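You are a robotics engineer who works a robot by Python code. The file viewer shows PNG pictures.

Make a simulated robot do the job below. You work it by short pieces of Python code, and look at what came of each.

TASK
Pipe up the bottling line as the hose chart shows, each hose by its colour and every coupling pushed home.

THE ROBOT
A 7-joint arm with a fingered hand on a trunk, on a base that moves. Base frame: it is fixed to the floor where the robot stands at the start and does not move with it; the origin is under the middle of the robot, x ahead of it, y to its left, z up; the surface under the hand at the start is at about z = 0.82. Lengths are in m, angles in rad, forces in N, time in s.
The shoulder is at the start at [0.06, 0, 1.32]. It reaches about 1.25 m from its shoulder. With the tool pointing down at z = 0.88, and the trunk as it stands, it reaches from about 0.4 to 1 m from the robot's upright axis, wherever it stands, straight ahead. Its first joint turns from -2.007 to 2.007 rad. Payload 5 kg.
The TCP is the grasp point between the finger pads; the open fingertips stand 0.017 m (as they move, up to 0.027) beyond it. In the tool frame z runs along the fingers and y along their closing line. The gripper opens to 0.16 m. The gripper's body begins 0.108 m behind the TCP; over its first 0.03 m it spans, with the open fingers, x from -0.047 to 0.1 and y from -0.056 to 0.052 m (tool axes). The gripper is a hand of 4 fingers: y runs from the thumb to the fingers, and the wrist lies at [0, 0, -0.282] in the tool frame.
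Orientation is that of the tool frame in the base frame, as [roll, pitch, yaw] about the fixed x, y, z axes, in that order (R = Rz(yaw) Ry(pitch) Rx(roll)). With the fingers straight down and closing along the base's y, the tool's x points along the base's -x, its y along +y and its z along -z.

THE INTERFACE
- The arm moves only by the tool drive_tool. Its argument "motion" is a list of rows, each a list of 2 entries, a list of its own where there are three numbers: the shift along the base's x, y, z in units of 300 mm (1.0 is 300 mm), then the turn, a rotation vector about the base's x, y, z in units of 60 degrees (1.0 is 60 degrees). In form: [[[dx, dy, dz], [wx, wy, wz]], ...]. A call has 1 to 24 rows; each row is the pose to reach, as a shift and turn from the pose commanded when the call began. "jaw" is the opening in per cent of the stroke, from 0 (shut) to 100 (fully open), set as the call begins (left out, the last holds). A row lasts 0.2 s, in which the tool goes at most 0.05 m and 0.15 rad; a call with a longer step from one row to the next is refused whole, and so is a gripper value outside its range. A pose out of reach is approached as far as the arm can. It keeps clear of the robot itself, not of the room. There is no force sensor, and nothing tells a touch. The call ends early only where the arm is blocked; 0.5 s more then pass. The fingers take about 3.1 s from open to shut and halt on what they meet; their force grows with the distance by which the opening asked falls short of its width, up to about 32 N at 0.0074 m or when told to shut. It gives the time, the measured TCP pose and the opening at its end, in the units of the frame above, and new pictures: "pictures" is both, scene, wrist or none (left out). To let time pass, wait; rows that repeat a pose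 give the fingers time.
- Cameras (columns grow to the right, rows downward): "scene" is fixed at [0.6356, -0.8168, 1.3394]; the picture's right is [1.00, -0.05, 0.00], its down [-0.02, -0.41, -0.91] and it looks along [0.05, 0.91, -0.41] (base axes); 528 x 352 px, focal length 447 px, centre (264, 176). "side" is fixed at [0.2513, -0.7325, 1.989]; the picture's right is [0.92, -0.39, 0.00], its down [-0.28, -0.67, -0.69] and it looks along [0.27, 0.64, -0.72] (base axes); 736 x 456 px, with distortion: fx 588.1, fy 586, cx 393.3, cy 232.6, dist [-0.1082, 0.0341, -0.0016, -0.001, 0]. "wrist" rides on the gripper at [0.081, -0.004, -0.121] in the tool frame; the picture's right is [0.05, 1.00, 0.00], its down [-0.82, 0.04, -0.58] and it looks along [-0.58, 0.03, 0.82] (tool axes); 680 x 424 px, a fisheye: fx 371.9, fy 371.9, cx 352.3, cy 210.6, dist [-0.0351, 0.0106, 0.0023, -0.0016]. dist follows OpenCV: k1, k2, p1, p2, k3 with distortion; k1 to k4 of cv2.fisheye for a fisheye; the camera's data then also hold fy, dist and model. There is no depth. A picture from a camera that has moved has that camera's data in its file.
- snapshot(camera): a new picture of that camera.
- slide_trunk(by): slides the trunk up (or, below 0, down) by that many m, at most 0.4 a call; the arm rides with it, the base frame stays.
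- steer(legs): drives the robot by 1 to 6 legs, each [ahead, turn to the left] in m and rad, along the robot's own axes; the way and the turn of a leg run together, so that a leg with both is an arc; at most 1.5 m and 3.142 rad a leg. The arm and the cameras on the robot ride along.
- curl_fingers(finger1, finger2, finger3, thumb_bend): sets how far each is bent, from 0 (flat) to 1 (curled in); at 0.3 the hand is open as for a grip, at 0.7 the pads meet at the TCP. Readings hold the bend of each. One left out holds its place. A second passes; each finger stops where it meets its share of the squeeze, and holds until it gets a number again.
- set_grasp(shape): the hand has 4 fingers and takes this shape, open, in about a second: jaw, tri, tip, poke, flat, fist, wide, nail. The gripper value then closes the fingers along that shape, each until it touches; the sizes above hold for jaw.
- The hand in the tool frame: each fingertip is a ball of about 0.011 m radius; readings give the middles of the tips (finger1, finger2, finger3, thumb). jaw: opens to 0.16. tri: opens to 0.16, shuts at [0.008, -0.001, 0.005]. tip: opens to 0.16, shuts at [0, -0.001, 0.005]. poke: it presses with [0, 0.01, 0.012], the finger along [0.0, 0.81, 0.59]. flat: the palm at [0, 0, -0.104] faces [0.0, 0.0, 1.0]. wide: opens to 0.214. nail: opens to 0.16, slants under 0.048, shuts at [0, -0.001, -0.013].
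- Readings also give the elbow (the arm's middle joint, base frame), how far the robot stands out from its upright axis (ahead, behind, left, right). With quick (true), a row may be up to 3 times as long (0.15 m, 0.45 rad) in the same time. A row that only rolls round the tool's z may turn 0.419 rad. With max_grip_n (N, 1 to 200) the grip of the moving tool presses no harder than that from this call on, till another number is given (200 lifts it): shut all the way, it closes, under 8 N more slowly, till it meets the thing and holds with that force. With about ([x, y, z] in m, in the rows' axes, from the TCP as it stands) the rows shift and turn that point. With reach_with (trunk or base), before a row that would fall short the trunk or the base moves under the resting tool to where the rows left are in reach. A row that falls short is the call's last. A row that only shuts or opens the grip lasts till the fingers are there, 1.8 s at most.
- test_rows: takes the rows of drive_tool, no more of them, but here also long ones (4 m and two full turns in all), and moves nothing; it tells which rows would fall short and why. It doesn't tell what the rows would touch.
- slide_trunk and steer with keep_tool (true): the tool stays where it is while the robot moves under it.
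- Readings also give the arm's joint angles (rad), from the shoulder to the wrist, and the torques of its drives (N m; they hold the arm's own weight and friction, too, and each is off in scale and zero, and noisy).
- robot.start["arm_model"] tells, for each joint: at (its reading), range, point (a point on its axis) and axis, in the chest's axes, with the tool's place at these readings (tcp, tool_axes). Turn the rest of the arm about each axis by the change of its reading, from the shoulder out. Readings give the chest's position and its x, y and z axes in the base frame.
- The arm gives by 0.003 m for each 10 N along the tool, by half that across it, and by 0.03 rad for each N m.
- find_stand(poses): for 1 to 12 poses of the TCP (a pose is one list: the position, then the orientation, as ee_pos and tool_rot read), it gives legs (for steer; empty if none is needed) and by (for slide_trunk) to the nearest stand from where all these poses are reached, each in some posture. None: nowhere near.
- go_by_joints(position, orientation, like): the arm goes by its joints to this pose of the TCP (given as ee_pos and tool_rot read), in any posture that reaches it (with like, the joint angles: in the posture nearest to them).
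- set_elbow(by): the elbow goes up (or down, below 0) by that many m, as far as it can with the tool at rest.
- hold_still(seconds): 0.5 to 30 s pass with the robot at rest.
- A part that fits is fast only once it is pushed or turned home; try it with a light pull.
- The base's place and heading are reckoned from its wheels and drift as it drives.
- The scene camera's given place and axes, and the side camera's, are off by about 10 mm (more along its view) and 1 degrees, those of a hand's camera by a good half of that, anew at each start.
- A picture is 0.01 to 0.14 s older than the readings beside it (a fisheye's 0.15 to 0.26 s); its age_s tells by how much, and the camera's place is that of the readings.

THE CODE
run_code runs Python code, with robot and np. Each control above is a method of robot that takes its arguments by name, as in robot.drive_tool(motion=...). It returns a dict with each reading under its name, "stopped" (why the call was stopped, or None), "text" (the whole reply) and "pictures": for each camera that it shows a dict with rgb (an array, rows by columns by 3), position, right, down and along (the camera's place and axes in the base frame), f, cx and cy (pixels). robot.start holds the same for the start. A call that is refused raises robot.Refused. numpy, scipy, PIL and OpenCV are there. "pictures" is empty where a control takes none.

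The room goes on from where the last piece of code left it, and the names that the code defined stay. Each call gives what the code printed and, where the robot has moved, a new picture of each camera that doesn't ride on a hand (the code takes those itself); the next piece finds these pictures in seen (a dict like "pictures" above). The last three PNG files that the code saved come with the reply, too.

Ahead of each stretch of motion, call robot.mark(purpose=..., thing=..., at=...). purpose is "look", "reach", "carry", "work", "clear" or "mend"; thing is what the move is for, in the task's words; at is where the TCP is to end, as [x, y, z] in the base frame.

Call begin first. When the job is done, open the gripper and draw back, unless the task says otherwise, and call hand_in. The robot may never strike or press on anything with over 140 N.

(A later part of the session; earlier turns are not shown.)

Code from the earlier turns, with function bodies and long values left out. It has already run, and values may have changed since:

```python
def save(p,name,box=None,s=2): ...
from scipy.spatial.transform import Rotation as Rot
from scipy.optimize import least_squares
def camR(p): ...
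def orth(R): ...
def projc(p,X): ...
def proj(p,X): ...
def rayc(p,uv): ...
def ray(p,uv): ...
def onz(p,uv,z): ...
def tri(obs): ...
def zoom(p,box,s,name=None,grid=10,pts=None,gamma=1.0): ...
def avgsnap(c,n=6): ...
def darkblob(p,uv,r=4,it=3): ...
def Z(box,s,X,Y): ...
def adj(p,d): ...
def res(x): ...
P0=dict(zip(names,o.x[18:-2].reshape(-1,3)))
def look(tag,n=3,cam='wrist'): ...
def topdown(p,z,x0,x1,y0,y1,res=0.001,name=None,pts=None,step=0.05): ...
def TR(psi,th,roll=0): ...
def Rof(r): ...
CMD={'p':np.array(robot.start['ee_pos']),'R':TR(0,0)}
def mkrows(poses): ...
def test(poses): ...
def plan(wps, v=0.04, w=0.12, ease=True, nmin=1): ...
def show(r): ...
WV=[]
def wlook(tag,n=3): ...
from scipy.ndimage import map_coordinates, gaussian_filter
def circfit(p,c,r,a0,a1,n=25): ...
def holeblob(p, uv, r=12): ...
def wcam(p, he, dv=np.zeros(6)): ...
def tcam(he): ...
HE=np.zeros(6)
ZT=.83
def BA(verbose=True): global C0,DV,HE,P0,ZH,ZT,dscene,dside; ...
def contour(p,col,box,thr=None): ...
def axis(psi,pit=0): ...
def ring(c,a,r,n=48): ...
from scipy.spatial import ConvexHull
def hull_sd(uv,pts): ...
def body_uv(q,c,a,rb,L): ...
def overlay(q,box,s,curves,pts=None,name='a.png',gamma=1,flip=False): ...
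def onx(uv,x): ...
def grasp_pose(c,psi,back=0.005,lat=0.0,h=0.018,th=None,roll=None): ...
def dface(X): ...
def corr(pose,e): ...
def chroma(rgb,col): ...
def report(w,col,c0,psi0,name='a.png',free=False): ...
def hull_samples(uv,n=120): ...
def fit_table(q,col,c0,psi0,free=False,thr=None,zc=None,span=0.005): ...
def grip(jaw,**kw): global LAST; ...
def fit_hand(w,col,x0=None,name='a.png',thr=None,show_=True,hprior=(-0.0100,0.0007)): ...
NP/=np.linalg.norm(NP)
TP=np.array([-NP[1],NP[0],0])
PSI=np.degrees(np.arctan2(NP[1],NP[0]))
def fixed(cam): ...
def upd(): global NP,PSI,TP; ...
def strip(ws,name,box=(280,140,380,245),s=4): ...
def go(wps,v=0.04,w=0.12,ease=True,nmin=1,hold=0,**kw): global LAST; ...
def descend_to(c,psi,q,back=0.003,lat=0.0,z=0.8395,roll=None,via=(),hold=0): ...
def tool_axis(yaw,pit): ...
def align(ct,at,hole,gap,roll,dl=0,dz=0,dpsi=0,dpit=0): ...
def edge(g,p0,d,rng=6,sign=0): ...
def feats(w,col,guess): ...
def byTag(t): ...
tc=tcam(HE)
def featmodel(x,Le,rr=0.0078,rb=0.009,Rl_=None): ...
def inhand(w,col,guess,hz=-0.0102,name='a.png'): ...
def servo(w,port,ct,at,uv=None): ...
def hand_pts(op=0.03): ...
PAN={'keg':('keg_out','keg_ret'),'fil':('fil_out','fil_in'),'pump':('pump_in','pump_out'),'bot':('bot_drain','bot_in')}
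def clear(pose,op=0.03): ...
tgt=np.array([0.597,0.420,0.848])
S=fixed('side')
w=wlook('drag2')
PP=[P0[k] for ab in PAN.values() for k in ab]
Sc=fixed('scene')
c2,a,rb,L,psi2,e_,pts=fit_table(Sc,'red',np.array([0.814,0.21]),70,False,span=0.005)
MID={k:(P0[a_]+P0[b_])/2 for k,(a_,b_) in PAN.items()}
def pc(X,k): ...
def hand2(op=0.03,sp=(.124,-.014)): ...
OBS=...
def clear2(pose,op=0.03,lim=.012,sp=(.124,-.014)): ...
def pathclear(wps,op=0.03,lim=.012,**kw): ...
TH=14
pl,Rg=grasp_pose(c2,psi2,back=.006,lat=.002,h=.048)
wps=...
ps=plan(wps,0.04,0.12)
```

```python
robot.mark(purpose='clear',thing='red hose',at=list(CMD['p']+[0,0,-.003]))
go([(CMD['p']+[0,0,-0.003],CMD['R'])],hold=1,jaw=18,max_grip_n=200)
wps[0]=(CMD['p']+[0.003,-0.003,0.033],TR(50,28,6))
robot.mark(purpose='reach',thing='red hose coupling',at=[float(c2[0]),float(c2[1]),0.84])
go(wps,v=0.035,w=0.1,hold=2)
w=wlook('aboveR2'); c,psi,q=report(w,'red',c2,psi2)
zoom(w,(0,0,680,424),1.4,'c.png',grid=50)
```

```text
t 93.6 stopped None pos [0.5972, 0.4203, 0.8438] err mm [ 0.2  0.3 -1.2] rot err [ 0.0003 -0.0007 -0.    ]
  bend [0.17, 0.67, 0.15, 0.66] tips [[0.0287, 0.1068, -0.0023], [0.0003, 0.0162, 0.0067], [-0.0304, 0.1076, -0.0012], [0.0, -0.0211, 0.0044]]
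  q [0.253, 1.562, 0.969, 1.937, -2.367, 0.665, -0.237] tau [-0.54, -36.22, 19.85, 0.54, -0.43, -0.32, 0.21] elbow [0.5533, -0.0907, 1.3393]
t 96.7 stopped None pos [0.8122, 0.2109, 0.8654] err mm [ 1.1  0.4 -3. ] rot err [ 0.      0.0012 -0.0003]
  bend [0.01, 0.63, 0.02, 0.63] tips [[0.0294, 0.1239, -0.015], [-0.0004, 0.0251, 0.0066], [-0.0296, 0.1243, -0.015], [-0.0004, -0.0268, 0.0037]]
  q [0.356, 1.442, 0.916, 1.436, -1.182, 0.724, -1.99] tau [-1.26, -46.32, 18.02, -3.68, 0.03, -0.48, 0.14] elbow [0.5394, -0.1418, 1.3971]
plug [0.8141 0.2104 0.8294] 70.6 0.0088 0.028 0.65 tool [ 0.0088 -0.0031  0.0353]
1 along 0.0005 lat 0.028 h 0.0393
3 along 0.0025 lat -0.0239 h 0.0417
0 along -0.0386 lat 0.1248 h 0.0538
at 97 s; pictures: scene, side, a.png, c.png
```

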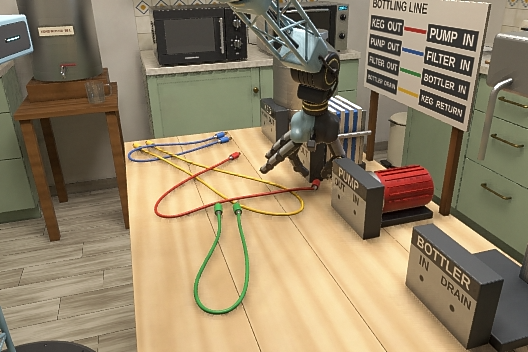

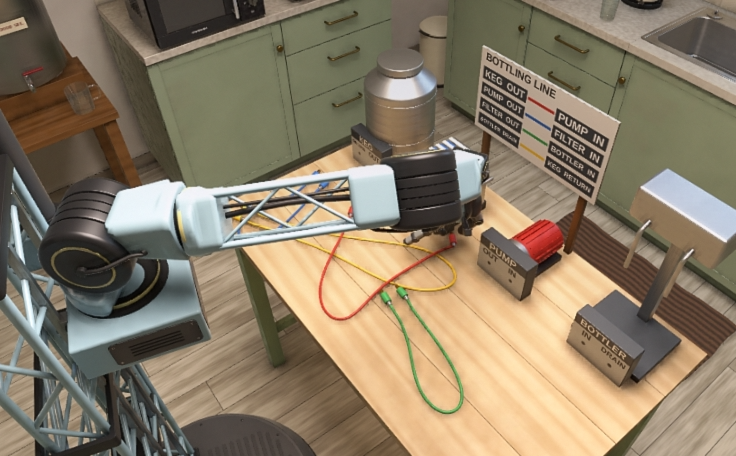

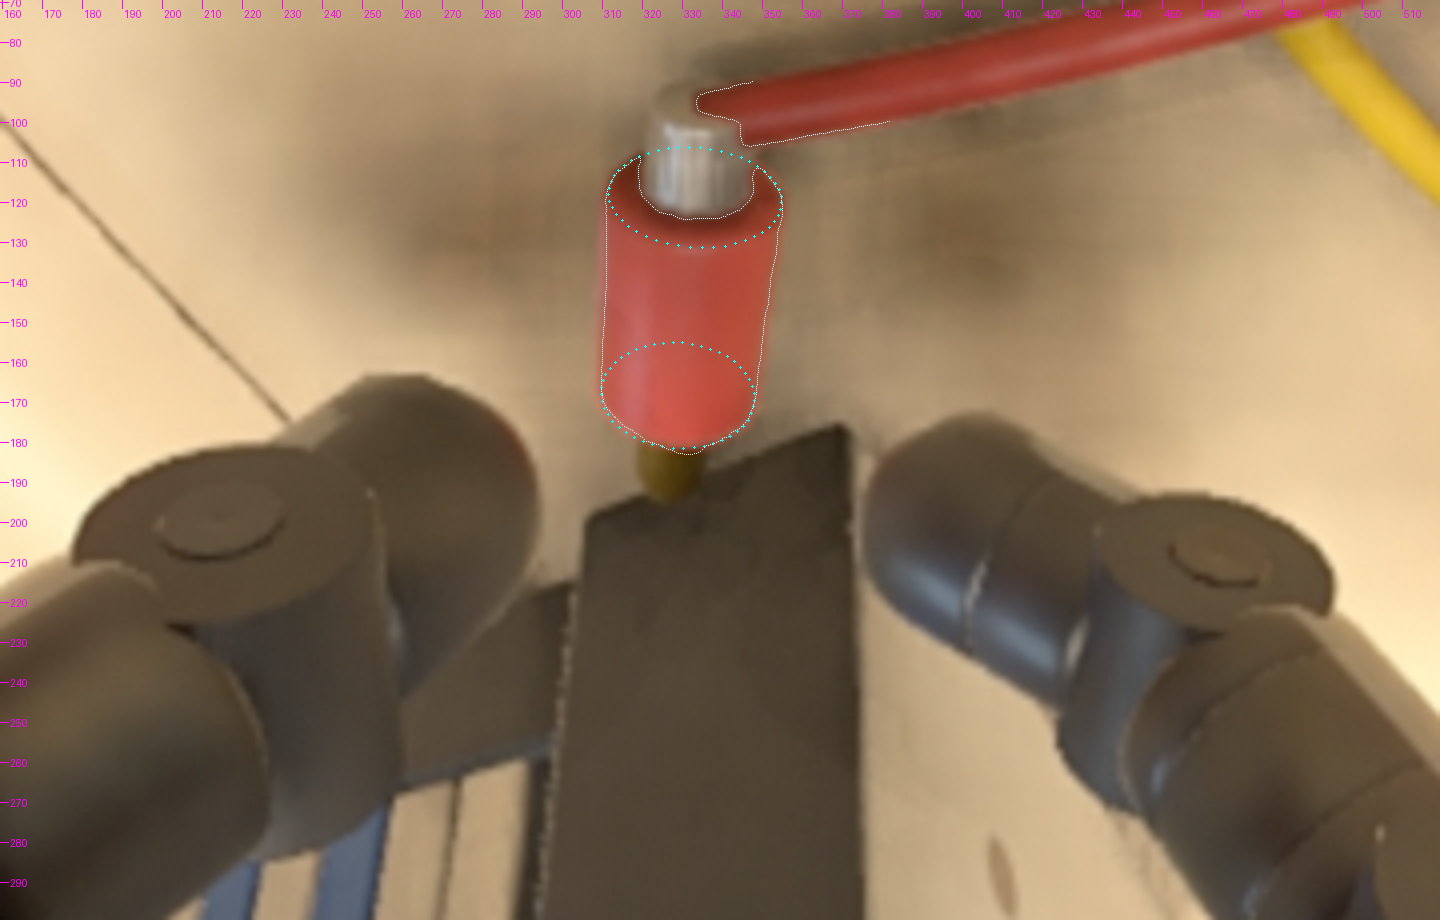

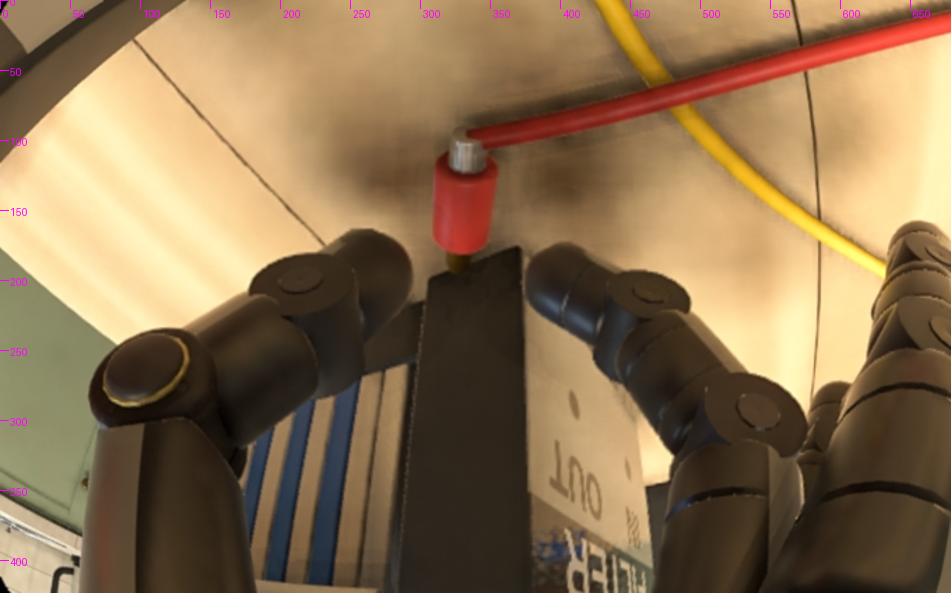

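```python
descend_to(c,psi,q,back=0.0025,z=0.8408,hold=2)
w=wlook('atR2'); q=wcam(w,HE)
for i in (1,3,0):
    T=q['tcp']+q['Rtool']@w['tips'][i]; d=T-c; a=axis(psi); print(i,'along',round(d@a,4),'lat',round(d@np.array([-a[1],a[0],0]),4),'h',round(T[2]-ZT,4))
c,psi,q=report(w,'red',c,psi)
```

```text
t 98.4 stopped None pos [0.8108, 0.2069, 0.8388] err mm [ 0.1  0.1 -2. ] rot err [ 0.0013 -0.0044 -0.0044]
  bend [0.01, 0.63, 0.02, 0.63] tips [[0.0294, 0.1239, -0.015], [-0.0004, 0.0251, 0.0066], [-0.0296, 0.1243, -0.015], [-0.0004, -0.0268, 0.0037]]
  q [0.346, 1.473, 0.881, 1.422, -1.223, 0.679, -1.915] tau [-0.7, -43.61, 17.07, -4.58, 0.17, -0.04, 0.05] elbow [0.5428, -0.1377, 1.3886]
1 along -0.0024 lat 0.0265 h 0.0131
3 along -0.0032 lat -0.0254 h 0.0158
0 along -0.0362 lat 0.1254 h 0.0269
plug [0.8134 0.2094 0.8294] 70.6 0.0088 0.028 0.62 tool [-0.0006 -0.0011  0.0108]
1 along -0.0011 lat 0.0262 h 0.0131
3 along -0.002 lat -0.0257 h 0.0158
0 along -0.035 lat 0.1251 h 0.0269
at 98 s; pictures: scene, side, a.png
```

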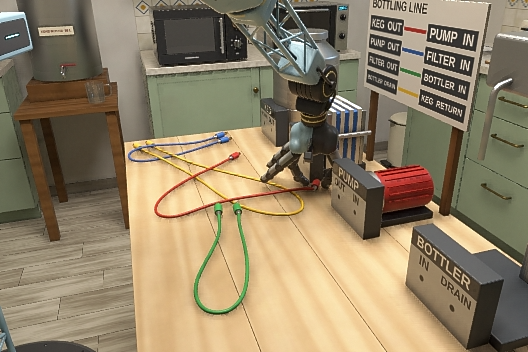

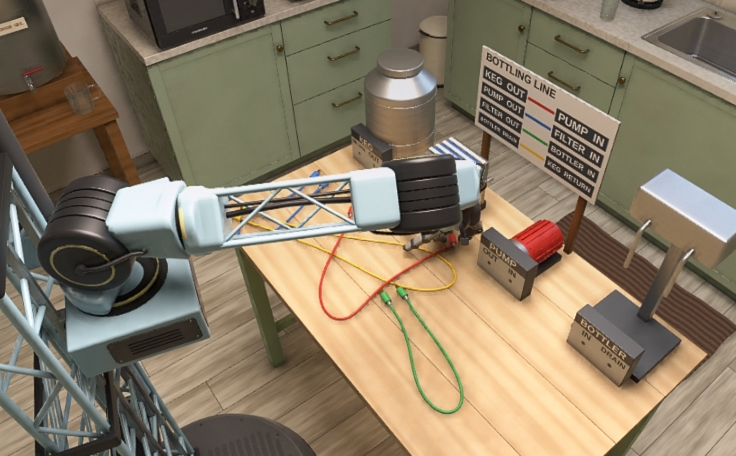

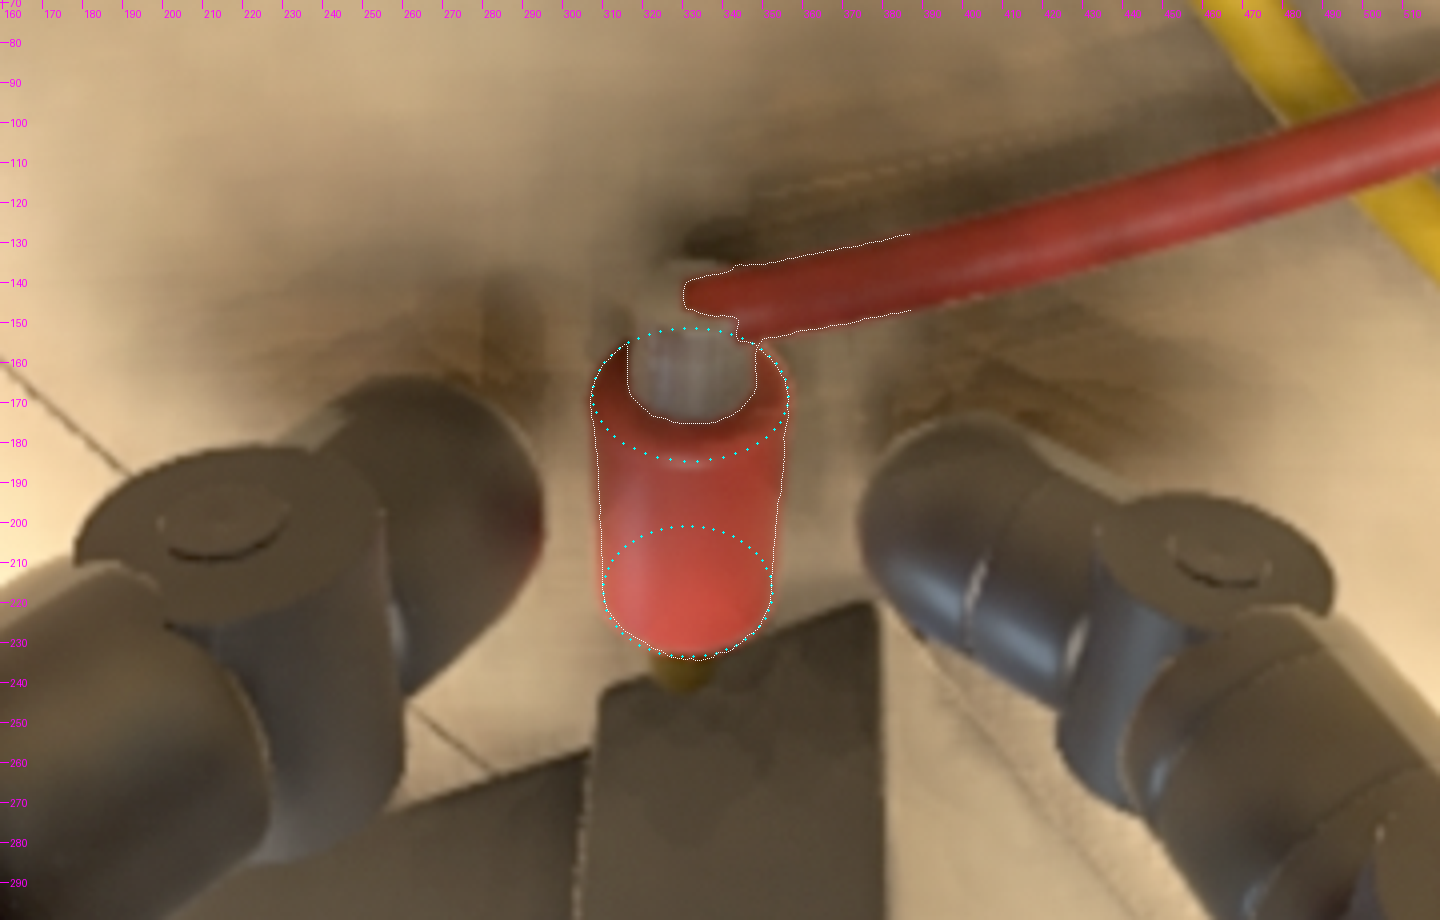

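```python
go([(CMD['p']-axis(psi)*0.0005+[0,0,-0.0016],CMD['R'])])
grip(0,max_grip_n=200)
LAST=robot.curl_fingers(finger1=0,finger3=0); show(LAST)
w=wlook('gripR2'); q=wcam(w,HE); print(q['tcp'])
zoom(w,(220,100,460,300),5,'a.png',gamma=.6)
```

```text
t 98.7 stopped None pos [0.8108, 0.207, 0.8386] err mm [ 0.3  0.6 -0.6] rot err [ 0.0013 -0.0044 -0.0044]
  bend [0.01, 0.63, 0.02, 0.62] tips [[0.0294, 0.1239, -0.015], [-0.0004, 0.0251, 0.0066], [-0.0296, 0.1243, -0.015], [-0.0004, -0.0268, 0.0037]]
  q [0.346, 1.475, 0.881, 1.421, -1.222, 0.679, -1.916] tau [0.69, -41.93, 13.96, -4.22, 0.01, 0.0, 0.16] elbow [0.5428, -0.1377, 1.3886]
t 99.4 stopped None pos [0.8131, 0.2052, 0.8397] err mm [ 2.6 -1.2  0.5] rot err [-0.0026 -0.0094 -0.0039]
  bend [0.01, 0.66, 0.02, 0.65] tips [[0.0294, 0.1239, -0.015], [-0.0003, 0.0181, 0.0068], [-0.0296, 0.1243, -0.015], [-0.0004, -0.0229, 0.005]]
  q [0.346, 1.473, 0.88, 1.421, -1.225, 0.675, -1.915] tau [-0.79, -41.34, 14.57, -2.54, 0.26, 0.3, 0.37] elbow [0.5428, -0.1377, 1.3886]
  width 0.0156
t 100.6 stopped None pos [0.8132, 0.2049, 0.84] err mm [ 2.7 -1.5  0.8] rot err [-0.0026 -0.0094 -0.0039]
  bend [0.0, 0.67, 0.0, 0.67] tips [[0.0299, 0.1261, -0.0157], [0.0006, 0.0171, 0.0075], [-0.0305, 0.1258, -0.0171], [-0.0009, -0.0209, 0.005]]
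  q [0.346, 1.471, 0.88, 1.422, -1.227, 0.675, -1.911] tau [-2.55, -38.96, 15.0, -2.77, 0.48, 0.33, 0.34] elbow [0.5419, -0.1393, 1.3887]
[0.8128 0.2046 0.8407]
at 101 s; pictures: scene, side, a.png
```

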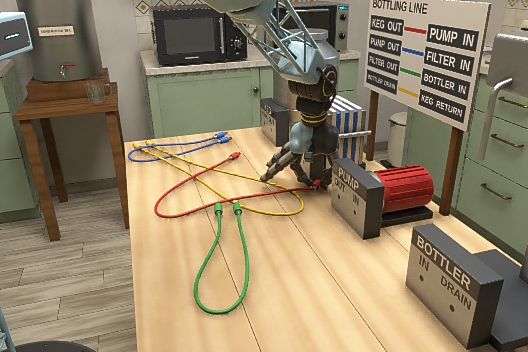

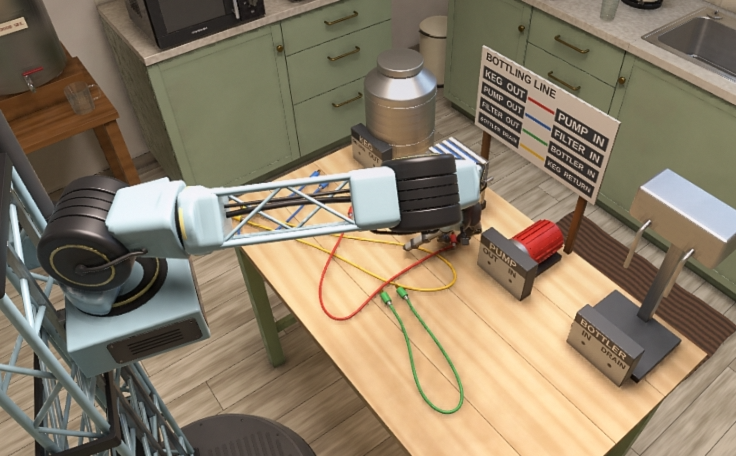

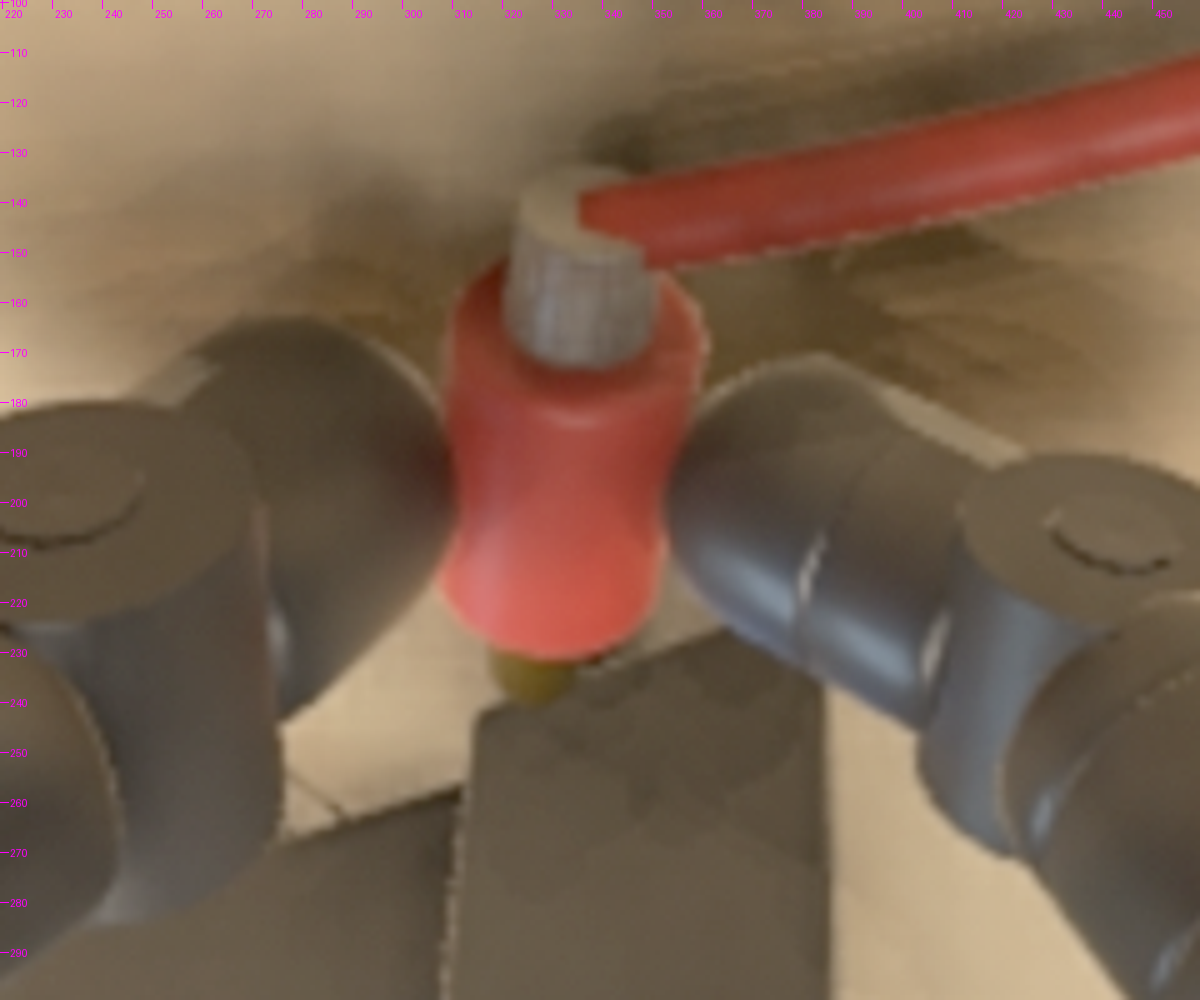

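```python
pre=P0['pump_in']-NP*0.06
robot.mark(purpose='carry',thing='red hose coupling to PUMP IN',at=[float(x) for x in P0['pump_in']-NP*0.017+[0,0,.01]])
wps=[(CMD['p']+[-0.002,-0.003,0.012],CMD['R']),(np.array([0.79,0.195,0.885]),TR(64,14,1)),(np.array([0.755,0.165,0.915]),TR(48,14,5))]
print(pathclear(wps,op=.016))
go(wps,v=0.016,w=0.07,hold=2)
w=wlook('liftR2')
zoom(w,(220,100,460,300),5,'a.png',gamma=.6)
zoom(w,(0,0,680,424),1.4,'c.png',grid=50)
```

```text
{'pump/palm': (8.7, [0.809, 0.204, 0.847])}
t 102.9 stopped None pos [0.7562, 0.1651, 0.9134] err mm [ 1.2  0.1 -1.6] rot err [0.0055 0.005  0.0044]
  bend [0.0, 0.67, 0.0, 0.67] tips [[0.0299, 0.1261, -0.0157], [0.0006, 0.0171, 0.0075], [-0.0305, 0.1258, -0.0171], [-0.0002, -0.0203, 0.0047]]
  q [0.44, 1.265, 0.827, 1.698, -1.189, 0.569, -1.445] tau [-0.62, -42.49, 17.69, -5.19, 0.16, -0.42, 0.17] elbow [0.5098, -0.178, 1.4914]
at 103 s; pictures: scene, side, a.png, c.png
```

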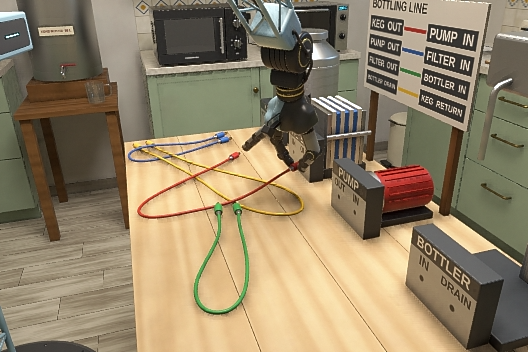

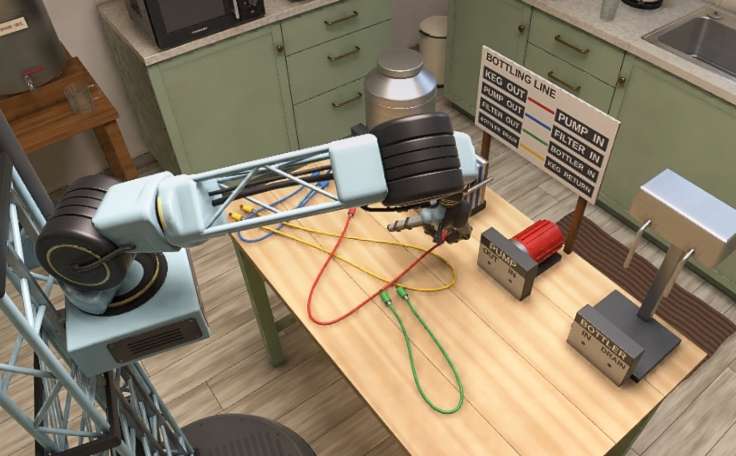

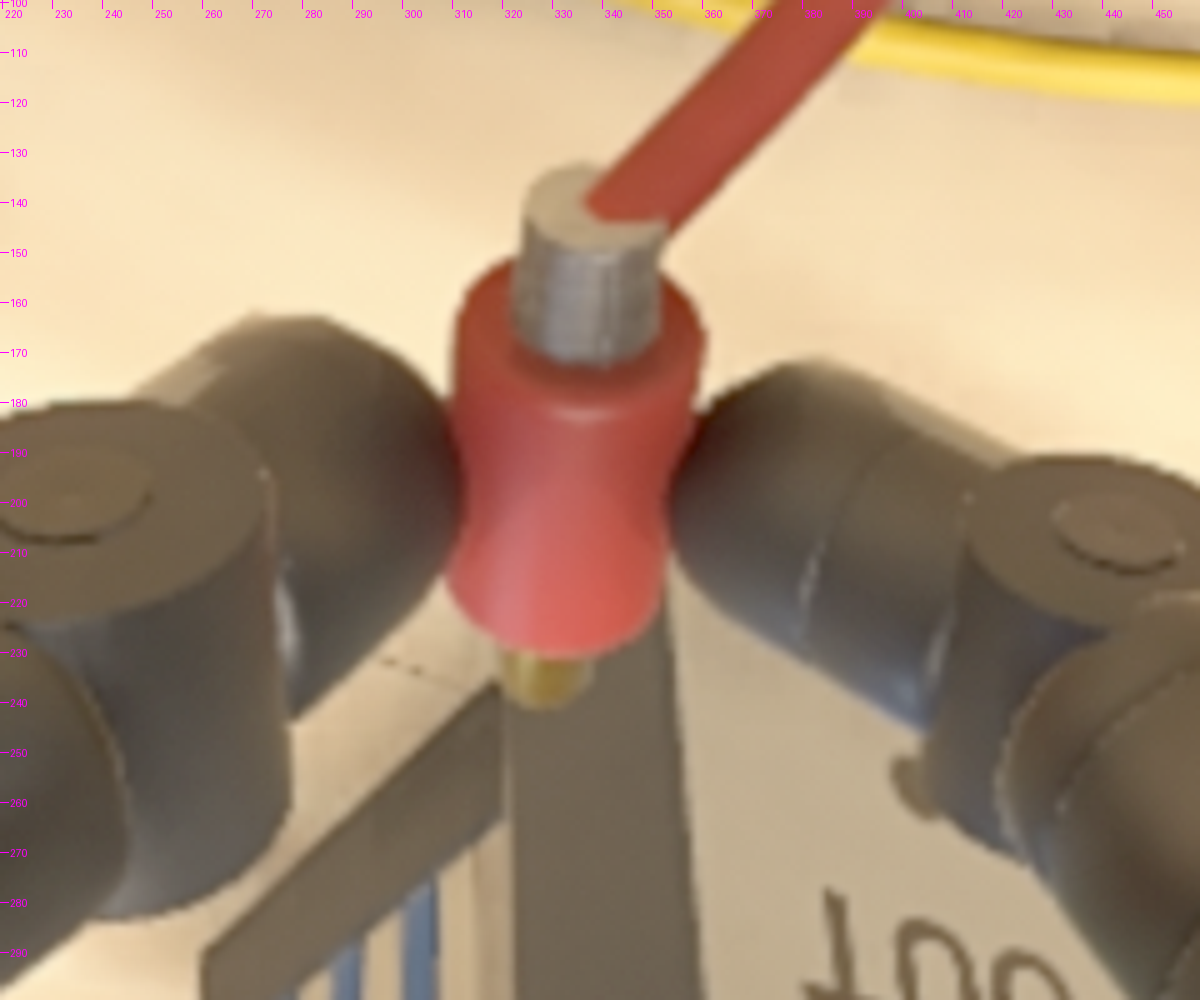

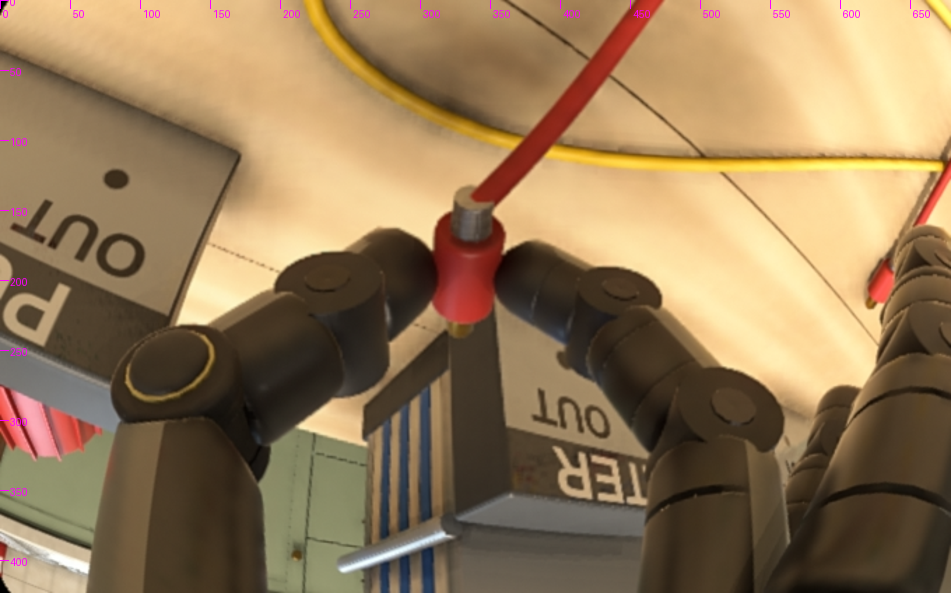

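```python
SH=dict(rb=.0089,L=.028,rp=.004,Lp=.0165,rf=.0052,Lf=.0095,fil=.0008)
def frame(a):
    l=np.cross([0.3,0.2,1.],a); l/=np.linalg.norm(l); return l,np.cross(a,l)
def rings(c,a,prof,n=48):
    l,u=frame(a); t=np.linspace(0,2*np.pi,n,endpoint=False); cs=np.outer(np.cos(t),l)+np.outer(np.sin(t),u)
    return np.vstack([c+a*s+cs*r for s,r in prof])
def parts(cam,c,a,sh):
    h=sh['L']/2; f=sh['fil']; rb=sh['rb']; k=.293*f
    body=rings(c,a,[(-h,rb-f),(-h+k,rb-k),(-h+f,rb),(h-f,rb),(h-k,rb-k),(h,rb-f)])
    e=h+sh['Lp']-sh['rp']; pin=rings(c,a,[(h,sh['rp'])]+[(e+sh['rp']*np.sin(t),sh['rp']*np.cos(t)) for t in np.linspace(0,1.5,7)],24)
    fer=rings(c,a,[(-h,sh['rf']),(-h-sh['Lf'],sh['rf'])])
    return [proj(cam,x) for x in (body,pin,fer)]
def hsamp(uv,step=2.0):
    h=ConvexHull(uv); V=uv[h.vertices]; V=np.vstack([V,V[:1]]); s=np.r_[0,np.cumsum(np.linalg.norm(np.diff(V,axis=0),axis=1))]
    t=np.arange(0,s[-1],step); f=lambda t:np.stack([np.interp(t%s[-1],s,V[:,0]),np.interp(t%s[-1],s,V[:,1])],1)
    P=f(t); T=f(t+1)-f(t-1); N=np.stack([T[:,1],-T[:,0]],1); N/=np.linalg.norm(N,axis=1)[:,None]
    N*=np.sign(((P-V.mean(0))*N).sum(1))[:,None]; return P,N
def occl(tips):
    out=[]
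    for i,r,dy in((1,.012,1),(3,.0138,-1)):
        t=np.array(tips[i]); d=np.random.RandomState(0).randn(200,3); d/=np.linalg.norm(d,axis=1)[:,None]
        out.append(proj(tc,np.vstack([t+d*r,t+[0,dy*.014,-.022]+d*r])))
    return out
def findedges(rgb,P,N,rng):
    f=rgb.astype(float); t=np.arange(-rng-2,rng+2.01,.2)
    X=P[:,None,:]+t[None,:,None]*N[:,None,:]; T=np.stack([-N[:,1],N[:,0]],1)
    v=np.mean([np.stack([map_coordinates(f[...,k],[X[...,1]+o*T[:,None,1],X[...,0]+o*T[:,None,0]],order=1,mode='nearest') for k in range(3)],-1) for o in(-1,0,1)],0)
    g=np.gradient(gaussian_filter(v,(0,4,0)),axis=1); m=g.mean(2,keepdims=True); g=np.sqrt((m[...,0]**2)*1.5+((g-m)**2).sum(2)*3)*5
    g[:,:10]=0; g[:,-10:]=0; i=np.argmax(g*np.exp(-(t/(1.6*rng))**2),1); st=g[np.arange(len(P)),i]
    return P+t[i][:,None]*N,st
def getobs(w,cam,c,a,sh,rng,usepin=True,extra=None):
    B,Pn,F=parts(cam,c,a,sh); oc=occl(w['tips'])+(extra or []); obs=[]
    for k,uv in enumerate((B,Pn,F)):
        P,N=hsamp(uv,2.0 if k!=1 else 1.0); ok=np.ones(len(P),bool)
        for o in oc: ok&=hull_sd(o,P)>3
        if k==0: ok&=(hull_sd(F,P)>4)
        if k==1: ok&=(hull_sd(B,P)>3)&usepin
        if k==2: ok&=hull_sd(B,P)<-3
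        if ok.sum()==0: obs.append(np.zeros((0,2))); continue
        E,st=findedges(w['rgb'],P[ok],N[ok],rng); obs.append(E[st>3])
    return obs
def resid(cam,c,a,sh,obs): return np.concatenate([hull_sd(uv,o) for uv,o in zip(parts(cam,c,a,sh),obs) if len(o)])
def showfit(w,cam,c,a,sh,obs,name='a.png',s=6):
    pr=parts(cam,c,a,sh); m=np.vstack(pr); x0,y0=m.min(0)-30; x1,y1=m.max(0)+30
    return overlay(w,(max(x0,0),max(y0,0),x1,y1),s,[hsamp(u,4)[0] for u in pr],np.vstack(obs),name,gamma=.6)
byT={k['tag']:k for k in WV}
keys=['rb','L','rp','Lp','rf','Lf']
for nm,tag in (('a.png','aboveR2'),('b.png','atR2')):
    w_=byT[tag]; q_=wcam(w_,HE); x=np.r_[0.8138,0.2099,70.6,[SH[k] for k in keys]]
    def un(x): 
        sh=dict(SH,**dict(zip(keys,x[3:]))); return np.array([x[0],x[1],ZT+sh['rb']]),axis(x[2]),sh
    for rng in (4,3,2,2):
        obs=getobs(w_,q_,*un(x),rng)
        o=least_squares(lambda x:np.r_[resid(q_,*un(x),obs),(x[8]-.0095)*1000],x,loss='cauchy',f_scale=.5,x_scale=[.001,.001,1]+[.001]*6); x=o.x
    print(tag,np.round(x,5),np.median(np.abs(o.fun))); showfit(w_,q_,*un(x),obs,nm)
```

```text
aboveR2 [ 0.8139  0.2098 70.2144  0.0091  0.0291  0.0041  0.0163  0.0053  0.0095] 0.16458571785057075
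atR2 [ 0.8131  0.2085 70.0103  0.0091  0.0291  0.0037  0.0162  0.0054  0.0095] 0.18317553266226838
at 103 s; pictures: a.png, b.png
```

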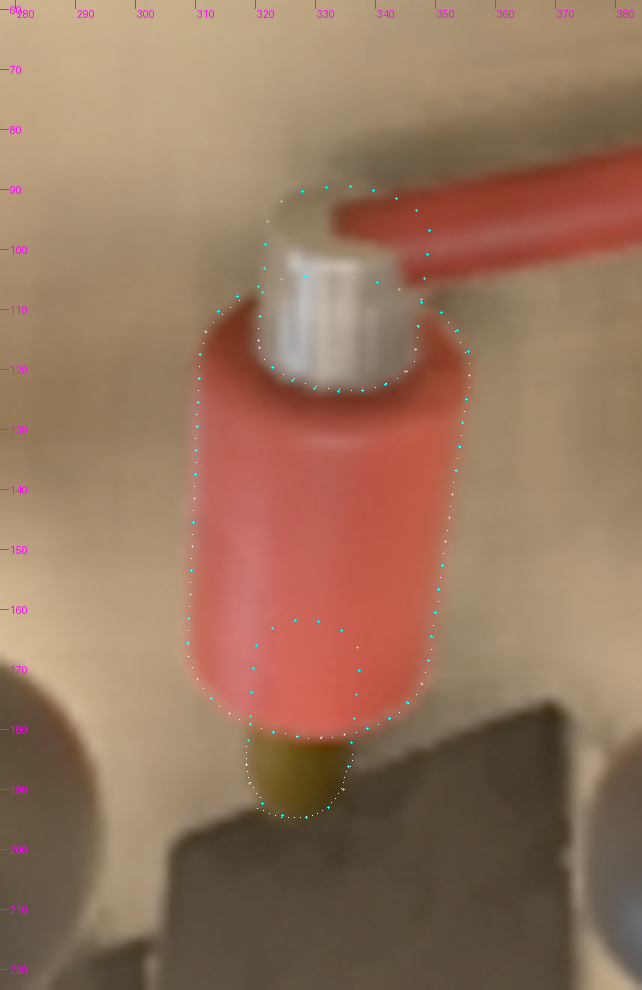

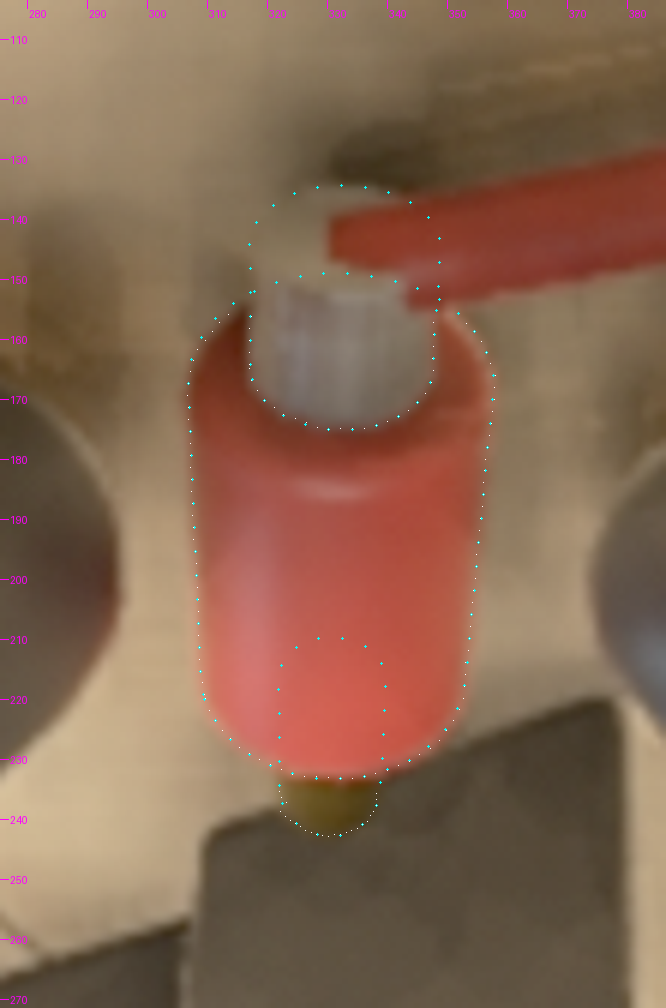

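```python
SH.update(rb=.0091,L=.0291,rp=.0039,Lp=.01625,rf=.0054); LB=SH['L']; LP=SH['Lp']; RB=.009
def inhand2(w,x0=None,th=None,usepin=True,sup=.001,name='a.png',extra=None,verbose=True,up0=-.011):
    Rh=TR(0,TH if th is None else th)
    x=np.array([.003,-.001,up0,0,0.]) if x0 is None else np.array(x0,float); xs=x.copy()
    un=lambda x:(Rh.T@x[:3],Rh.T@axis(x[3],x[4]))
    for rng in (6,4,3,2,2):
        obs=getobs(w,tc,*un(x),SH,rng,usepin,extra)
        def fun(x):
            r=resid(tc,*un(x),SH,obs); r=np.sign(r)*np.sqrt(np.log1p((r/.5)**2))
            return np.r_[r,(x[2]-xs[2])/sup]
        o=least_squares(fun,x,x_scale=[.001,.001,.001,1,1]); x=o.x
    ct,at=un(x); tip=x[:3]+axis(x[3],x[4])*(LB/2+LP)
    if verbose: print('in hand fwd,left,up',np.round(x[:3]*1000,1),'yaw %.1f pitch %.1f'%(x[3],x[4]),'tip',np.round(tip*1000,1),'res %.2f'%np.median(np.abs(resid(tc,ct,at,SH,obs))),[len(k) for k in obs])
    if name: showfit(w,tc,ct,at,SH,obs,name)
    return ct,at,x
for tag,nm in (('atR2',None),('gripR2','b.png'),('liftR2','a.png')):
    ct,at,xh=inhand2(byT[tag],name=nm)
```

```text
in hand fwd,left,up [ 1.9 -1.1 -9.9] yaw -0.4 pitch -0.3 tip [ 32.7  -1.3 -10.1] res 0.20 [94, 26, 30]
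in hand fwd,left,up [  1.5  -1.1 -10.6] yaw -4.4 pitch -0.2 tip [ 32.2  -3.4 -10.8] res 0.20 [46, 27, 29]
in hand fwd,left,up [  3.1  -0.7 -12.2] yaw -3.6 pitch 1.3 tip [ 33.8  -2.6 -11.5] res 0.19 [43, 28, 29]
at 103 s; pictures: b.png, a.png
```

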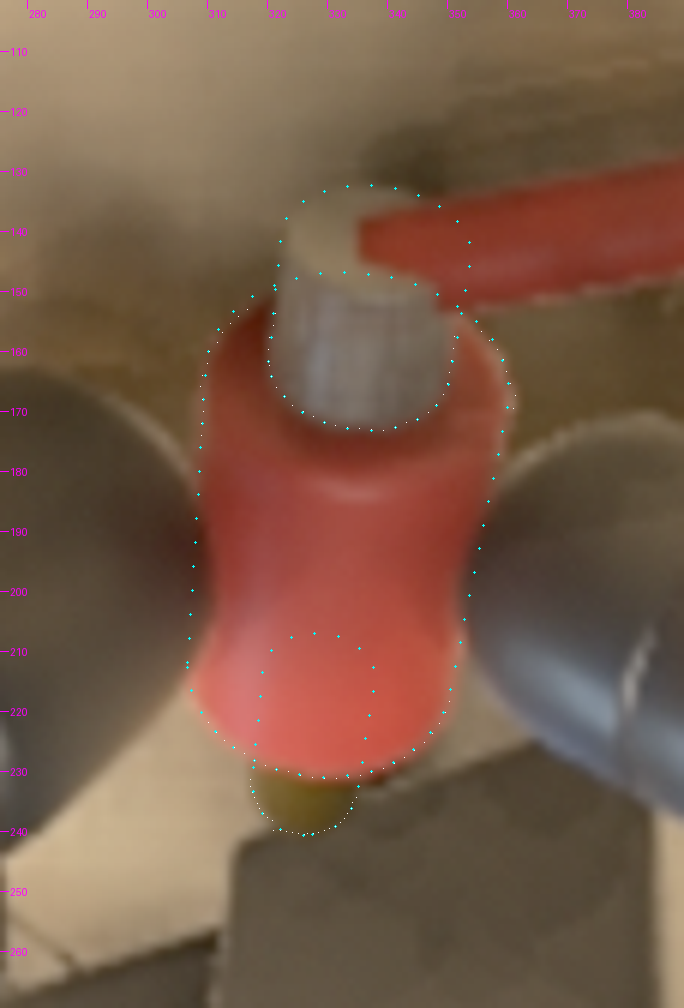

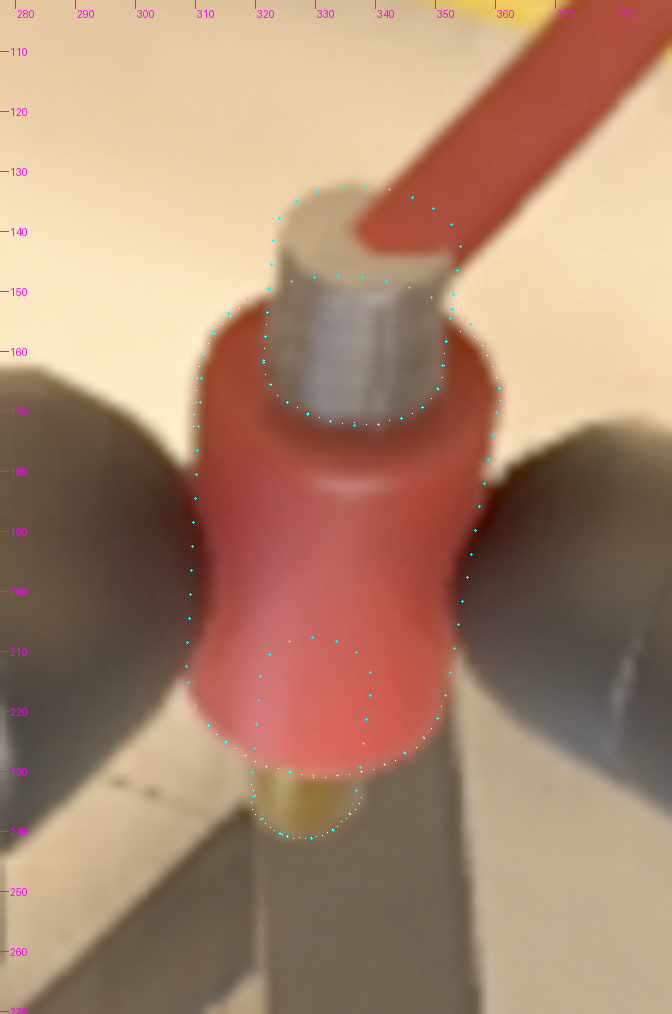

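```python
ct,at,xh=inhand2(byT['liftR2'],sup=.0003,name=None)
def align2(ct,at,hole,gap,roll,dl=0,dz=0,dpsi=0,dpit=0):
    Rn=TR(PSI,TH,roll); n=axis(PSI+dpsi,dpit); a=Rn@at; v=np.cross(a,n)
    R=Rot.from_rotvec(v/max(np.linalg.norm(v),1e-9)*np.arcsin(np.linalg.norm(v))).as_matrix()@Rn
    tip=ct+at*(LB/2+LP); return hole-NP*gap+TP*dl+np.array([0,0,dz])-R@tip,R
for ro in (20,25,30,35,40):
    ps=align2(ct,at,P0['pump_in'],-LP-.001,ro); print(ro,np.round(ps[0],3),clear2(ps,op=.012,sp=(.126,-.017),lim=.015))
pA=align2(ct,at,P0['pump_in'],0.018,33)
wps=[(np.array([0.765,0.07,0.925]),TR(30,14,18)),(pA[0]-NP*.022+[0,0,.012],pA[1]),pA]
print(pathclear(wps,op=.012,lim=.02)); print(test(plan(wps,.04,.12)+[align2(ct,at,P0['pump_in'],-LP,33)]))
```

```text
in hand fwd,left,up [  2.1  -0.6 -11.3] yaw -3.6 pitch 0.8 tip [ 32.8  -2.6 -10.8] res 0.20 [44, 28, 28]
20 [ 0.849 -0.011  0.875] {'pump/f2': 3.8, 'pump/f3': -10.8, 'pump/thumb': -0.1}
25 [ 0.849 -0.011  0.875] {'pump/f2': 3.8, 'pump/f3': -1.7, 'pump/thumb': -0.1}
30 [ 0.849 -0.012  0.875] {'pump/f2': 3.8, 'pump/f3': 6.8, 'pump/thumb': -0.1}
35 [ 0.85  -0.013  0.874] {'pump/f2': 3.8, 'pump/f3': 14.6, 'pump/thumb': -0.1}
40 [ 0.85  -0.014  0.874] {'pump/f2': 3.8, 'pump/thumb': -0.1}
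{}
every row is in reach
fingertips at the last pose, as now bent (base frame): [[0.785, 0.072, 0.948], [0.845, 0.004, 0.876], [0.842, 0.082, 0.962], [0.855, -0.026, 0.858]]
at 103 s; pictures: scene, side
```

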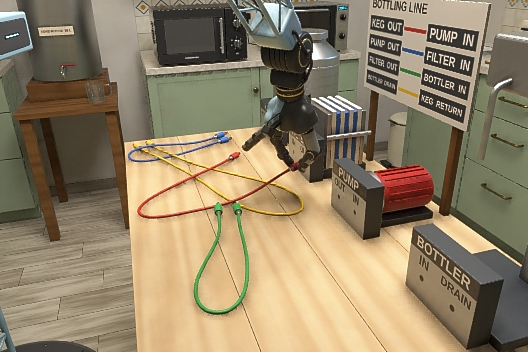

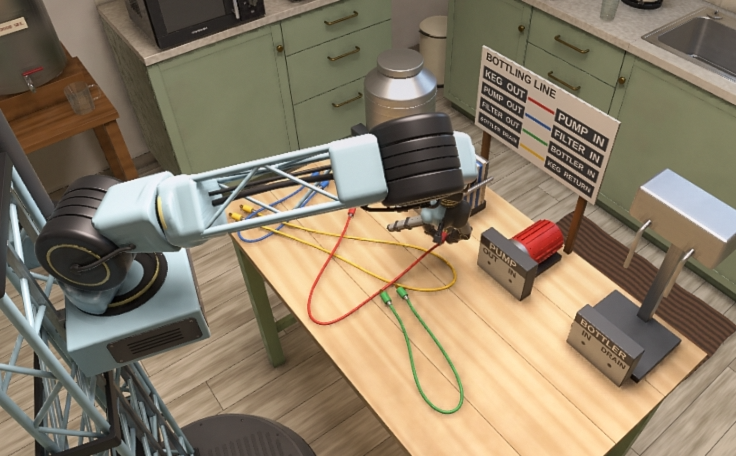

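```python
RO=30
pA=align2(ct,at,P0['pump_in'],0.018,RO); SAG=np.array([0,0,0.002])
wps=[(np.array([0.757,0.10,0.95]),TR(35,14,14)),(np.array([0.772,0.01,0.925]),TR(22,14,26)),(pA[0]-NP*.016+[0,0,.008]+SAG,pA[1]),(pA[0]+SAG,pA[1])]
print(pathclear(wps,op=.012,lim=.02))
go(wps,v=0.02,w=0.075,hold=2)
w=wlook('prePumpIn'); ct,at,xh=inhand2(w,xh,sup=.0003)
e,a,q=servo(w,'pump_in',ct,at)
zoom(w,(0,0,680,424),1.6,'c.png',grid=50)
```

```text
{}
t 106.4 stopped None pos [0.8166, -0.0214, 0.8745] err mm [ 1.3 -0.2 -2.2] rot err [-0.0027 -0.0017  0.0064]
  bend [0.0, 0.68, 0.0, 0.68] tips [[0.0299, 0.1261, -0.0157], [0.0003, 0.0132, 0.0054], [-0.0305, 0.1258, -0.0171], [-0.0001, -0.0188, 0.0054]]
  q [0.827, 1.581, 1.031, 1.391, -0.822, 0.747, -1.714] tau [0.29, -44.39, 20.04, -1.81, 0.43, -0.35, 0.28] elbow [0.4245, -0.3422, 1.3403]
in hand fwd,left,up [  4.8   0.2 -11.3] yaw -6.3 pitch 7.0 tip [35.2 -3.1 -7.5] res 0.25 [0, 12, 9]
hole px [327.4834 257.6539] vs map mm [ 0.6 -0.4] | tip: gap 14.8 left -3.3 up 2.9 | yaw -5.3 pitch 4.1
at 106 s; pictures: scene, side, a.png, c.png
```

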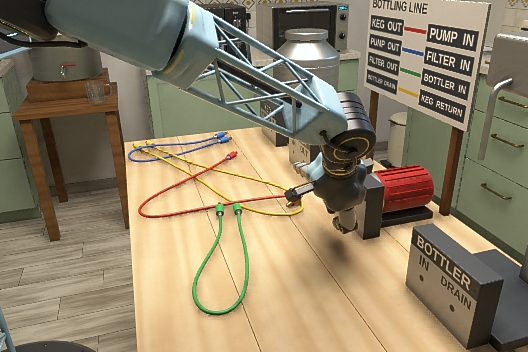

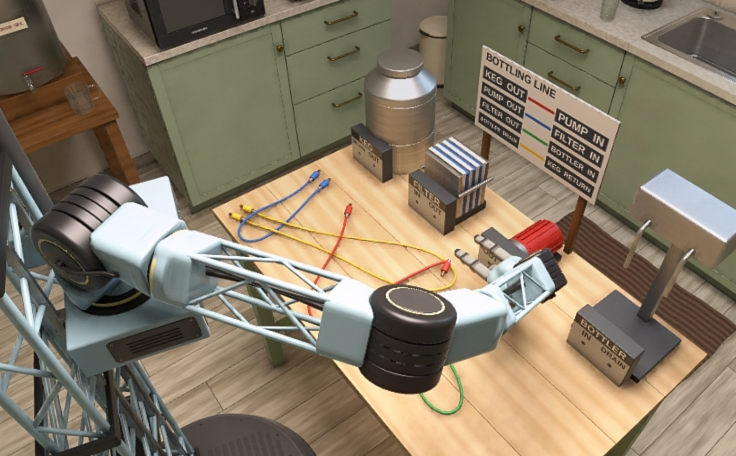

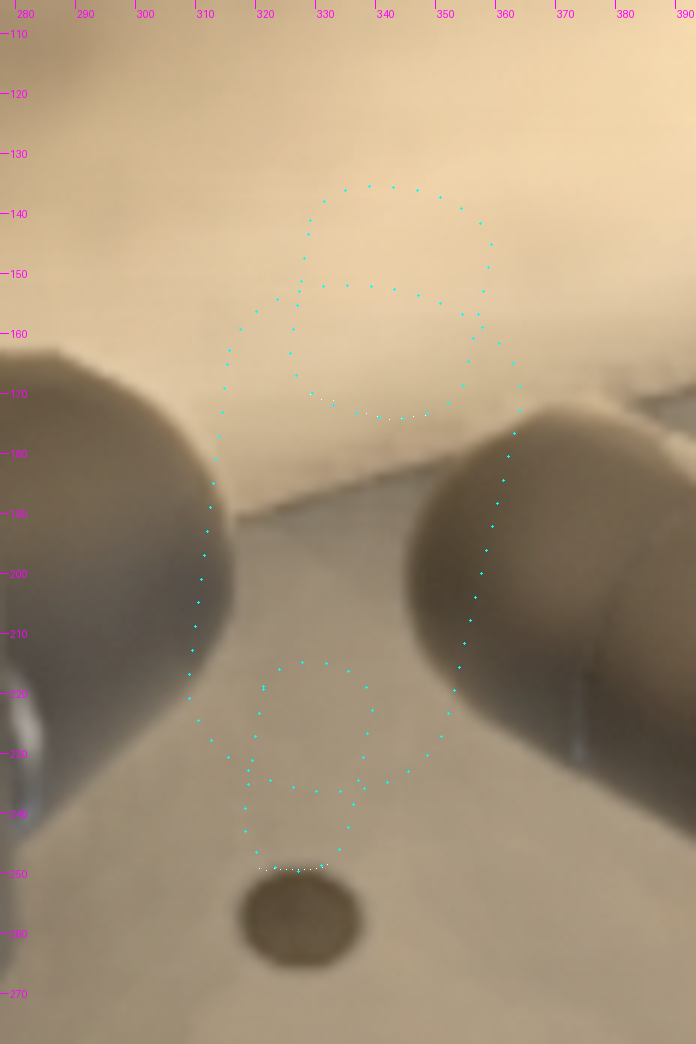

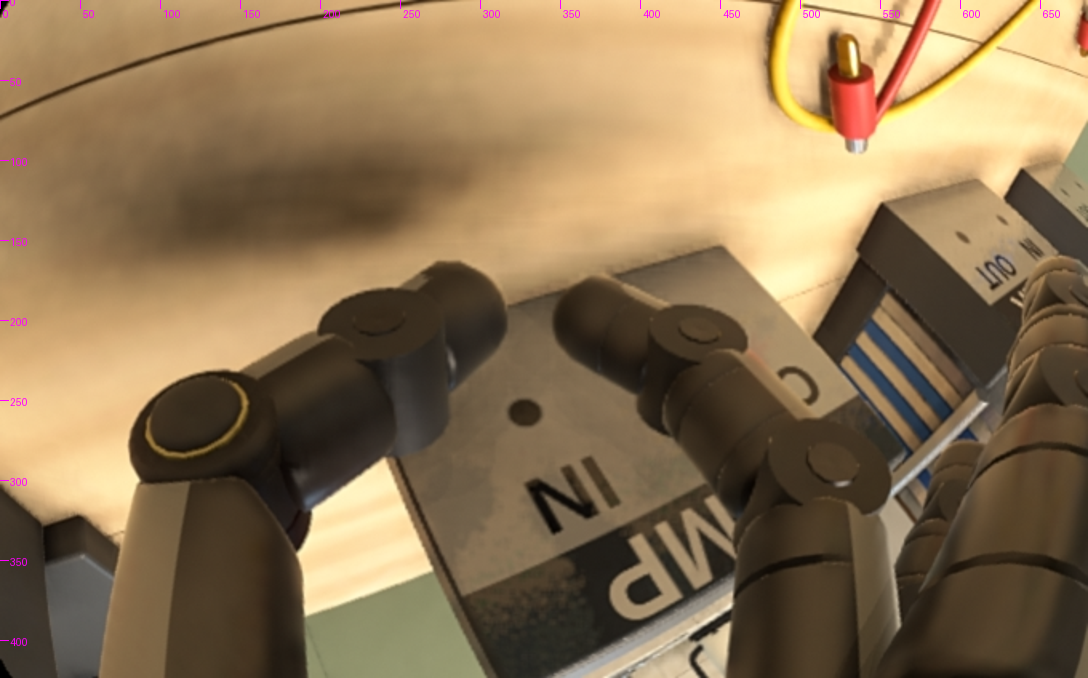

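```python
Sd=fixed('side'); Sc=fixed('scene'); w=wlook('lostR2'); q=wcam(w,HE)
zoom(Sd,(400,220,520,320),8,'a.png'); zoom(w,(440,0,680,140),5,'b.png',gamma=.8)
topdown(Sc,ZT+.005,0.25,1.0,-0.35,0.7,0.001,'c.png',pts=PP)
```

```text
at 106 s; pictures: a.png, b.png, c.png
```

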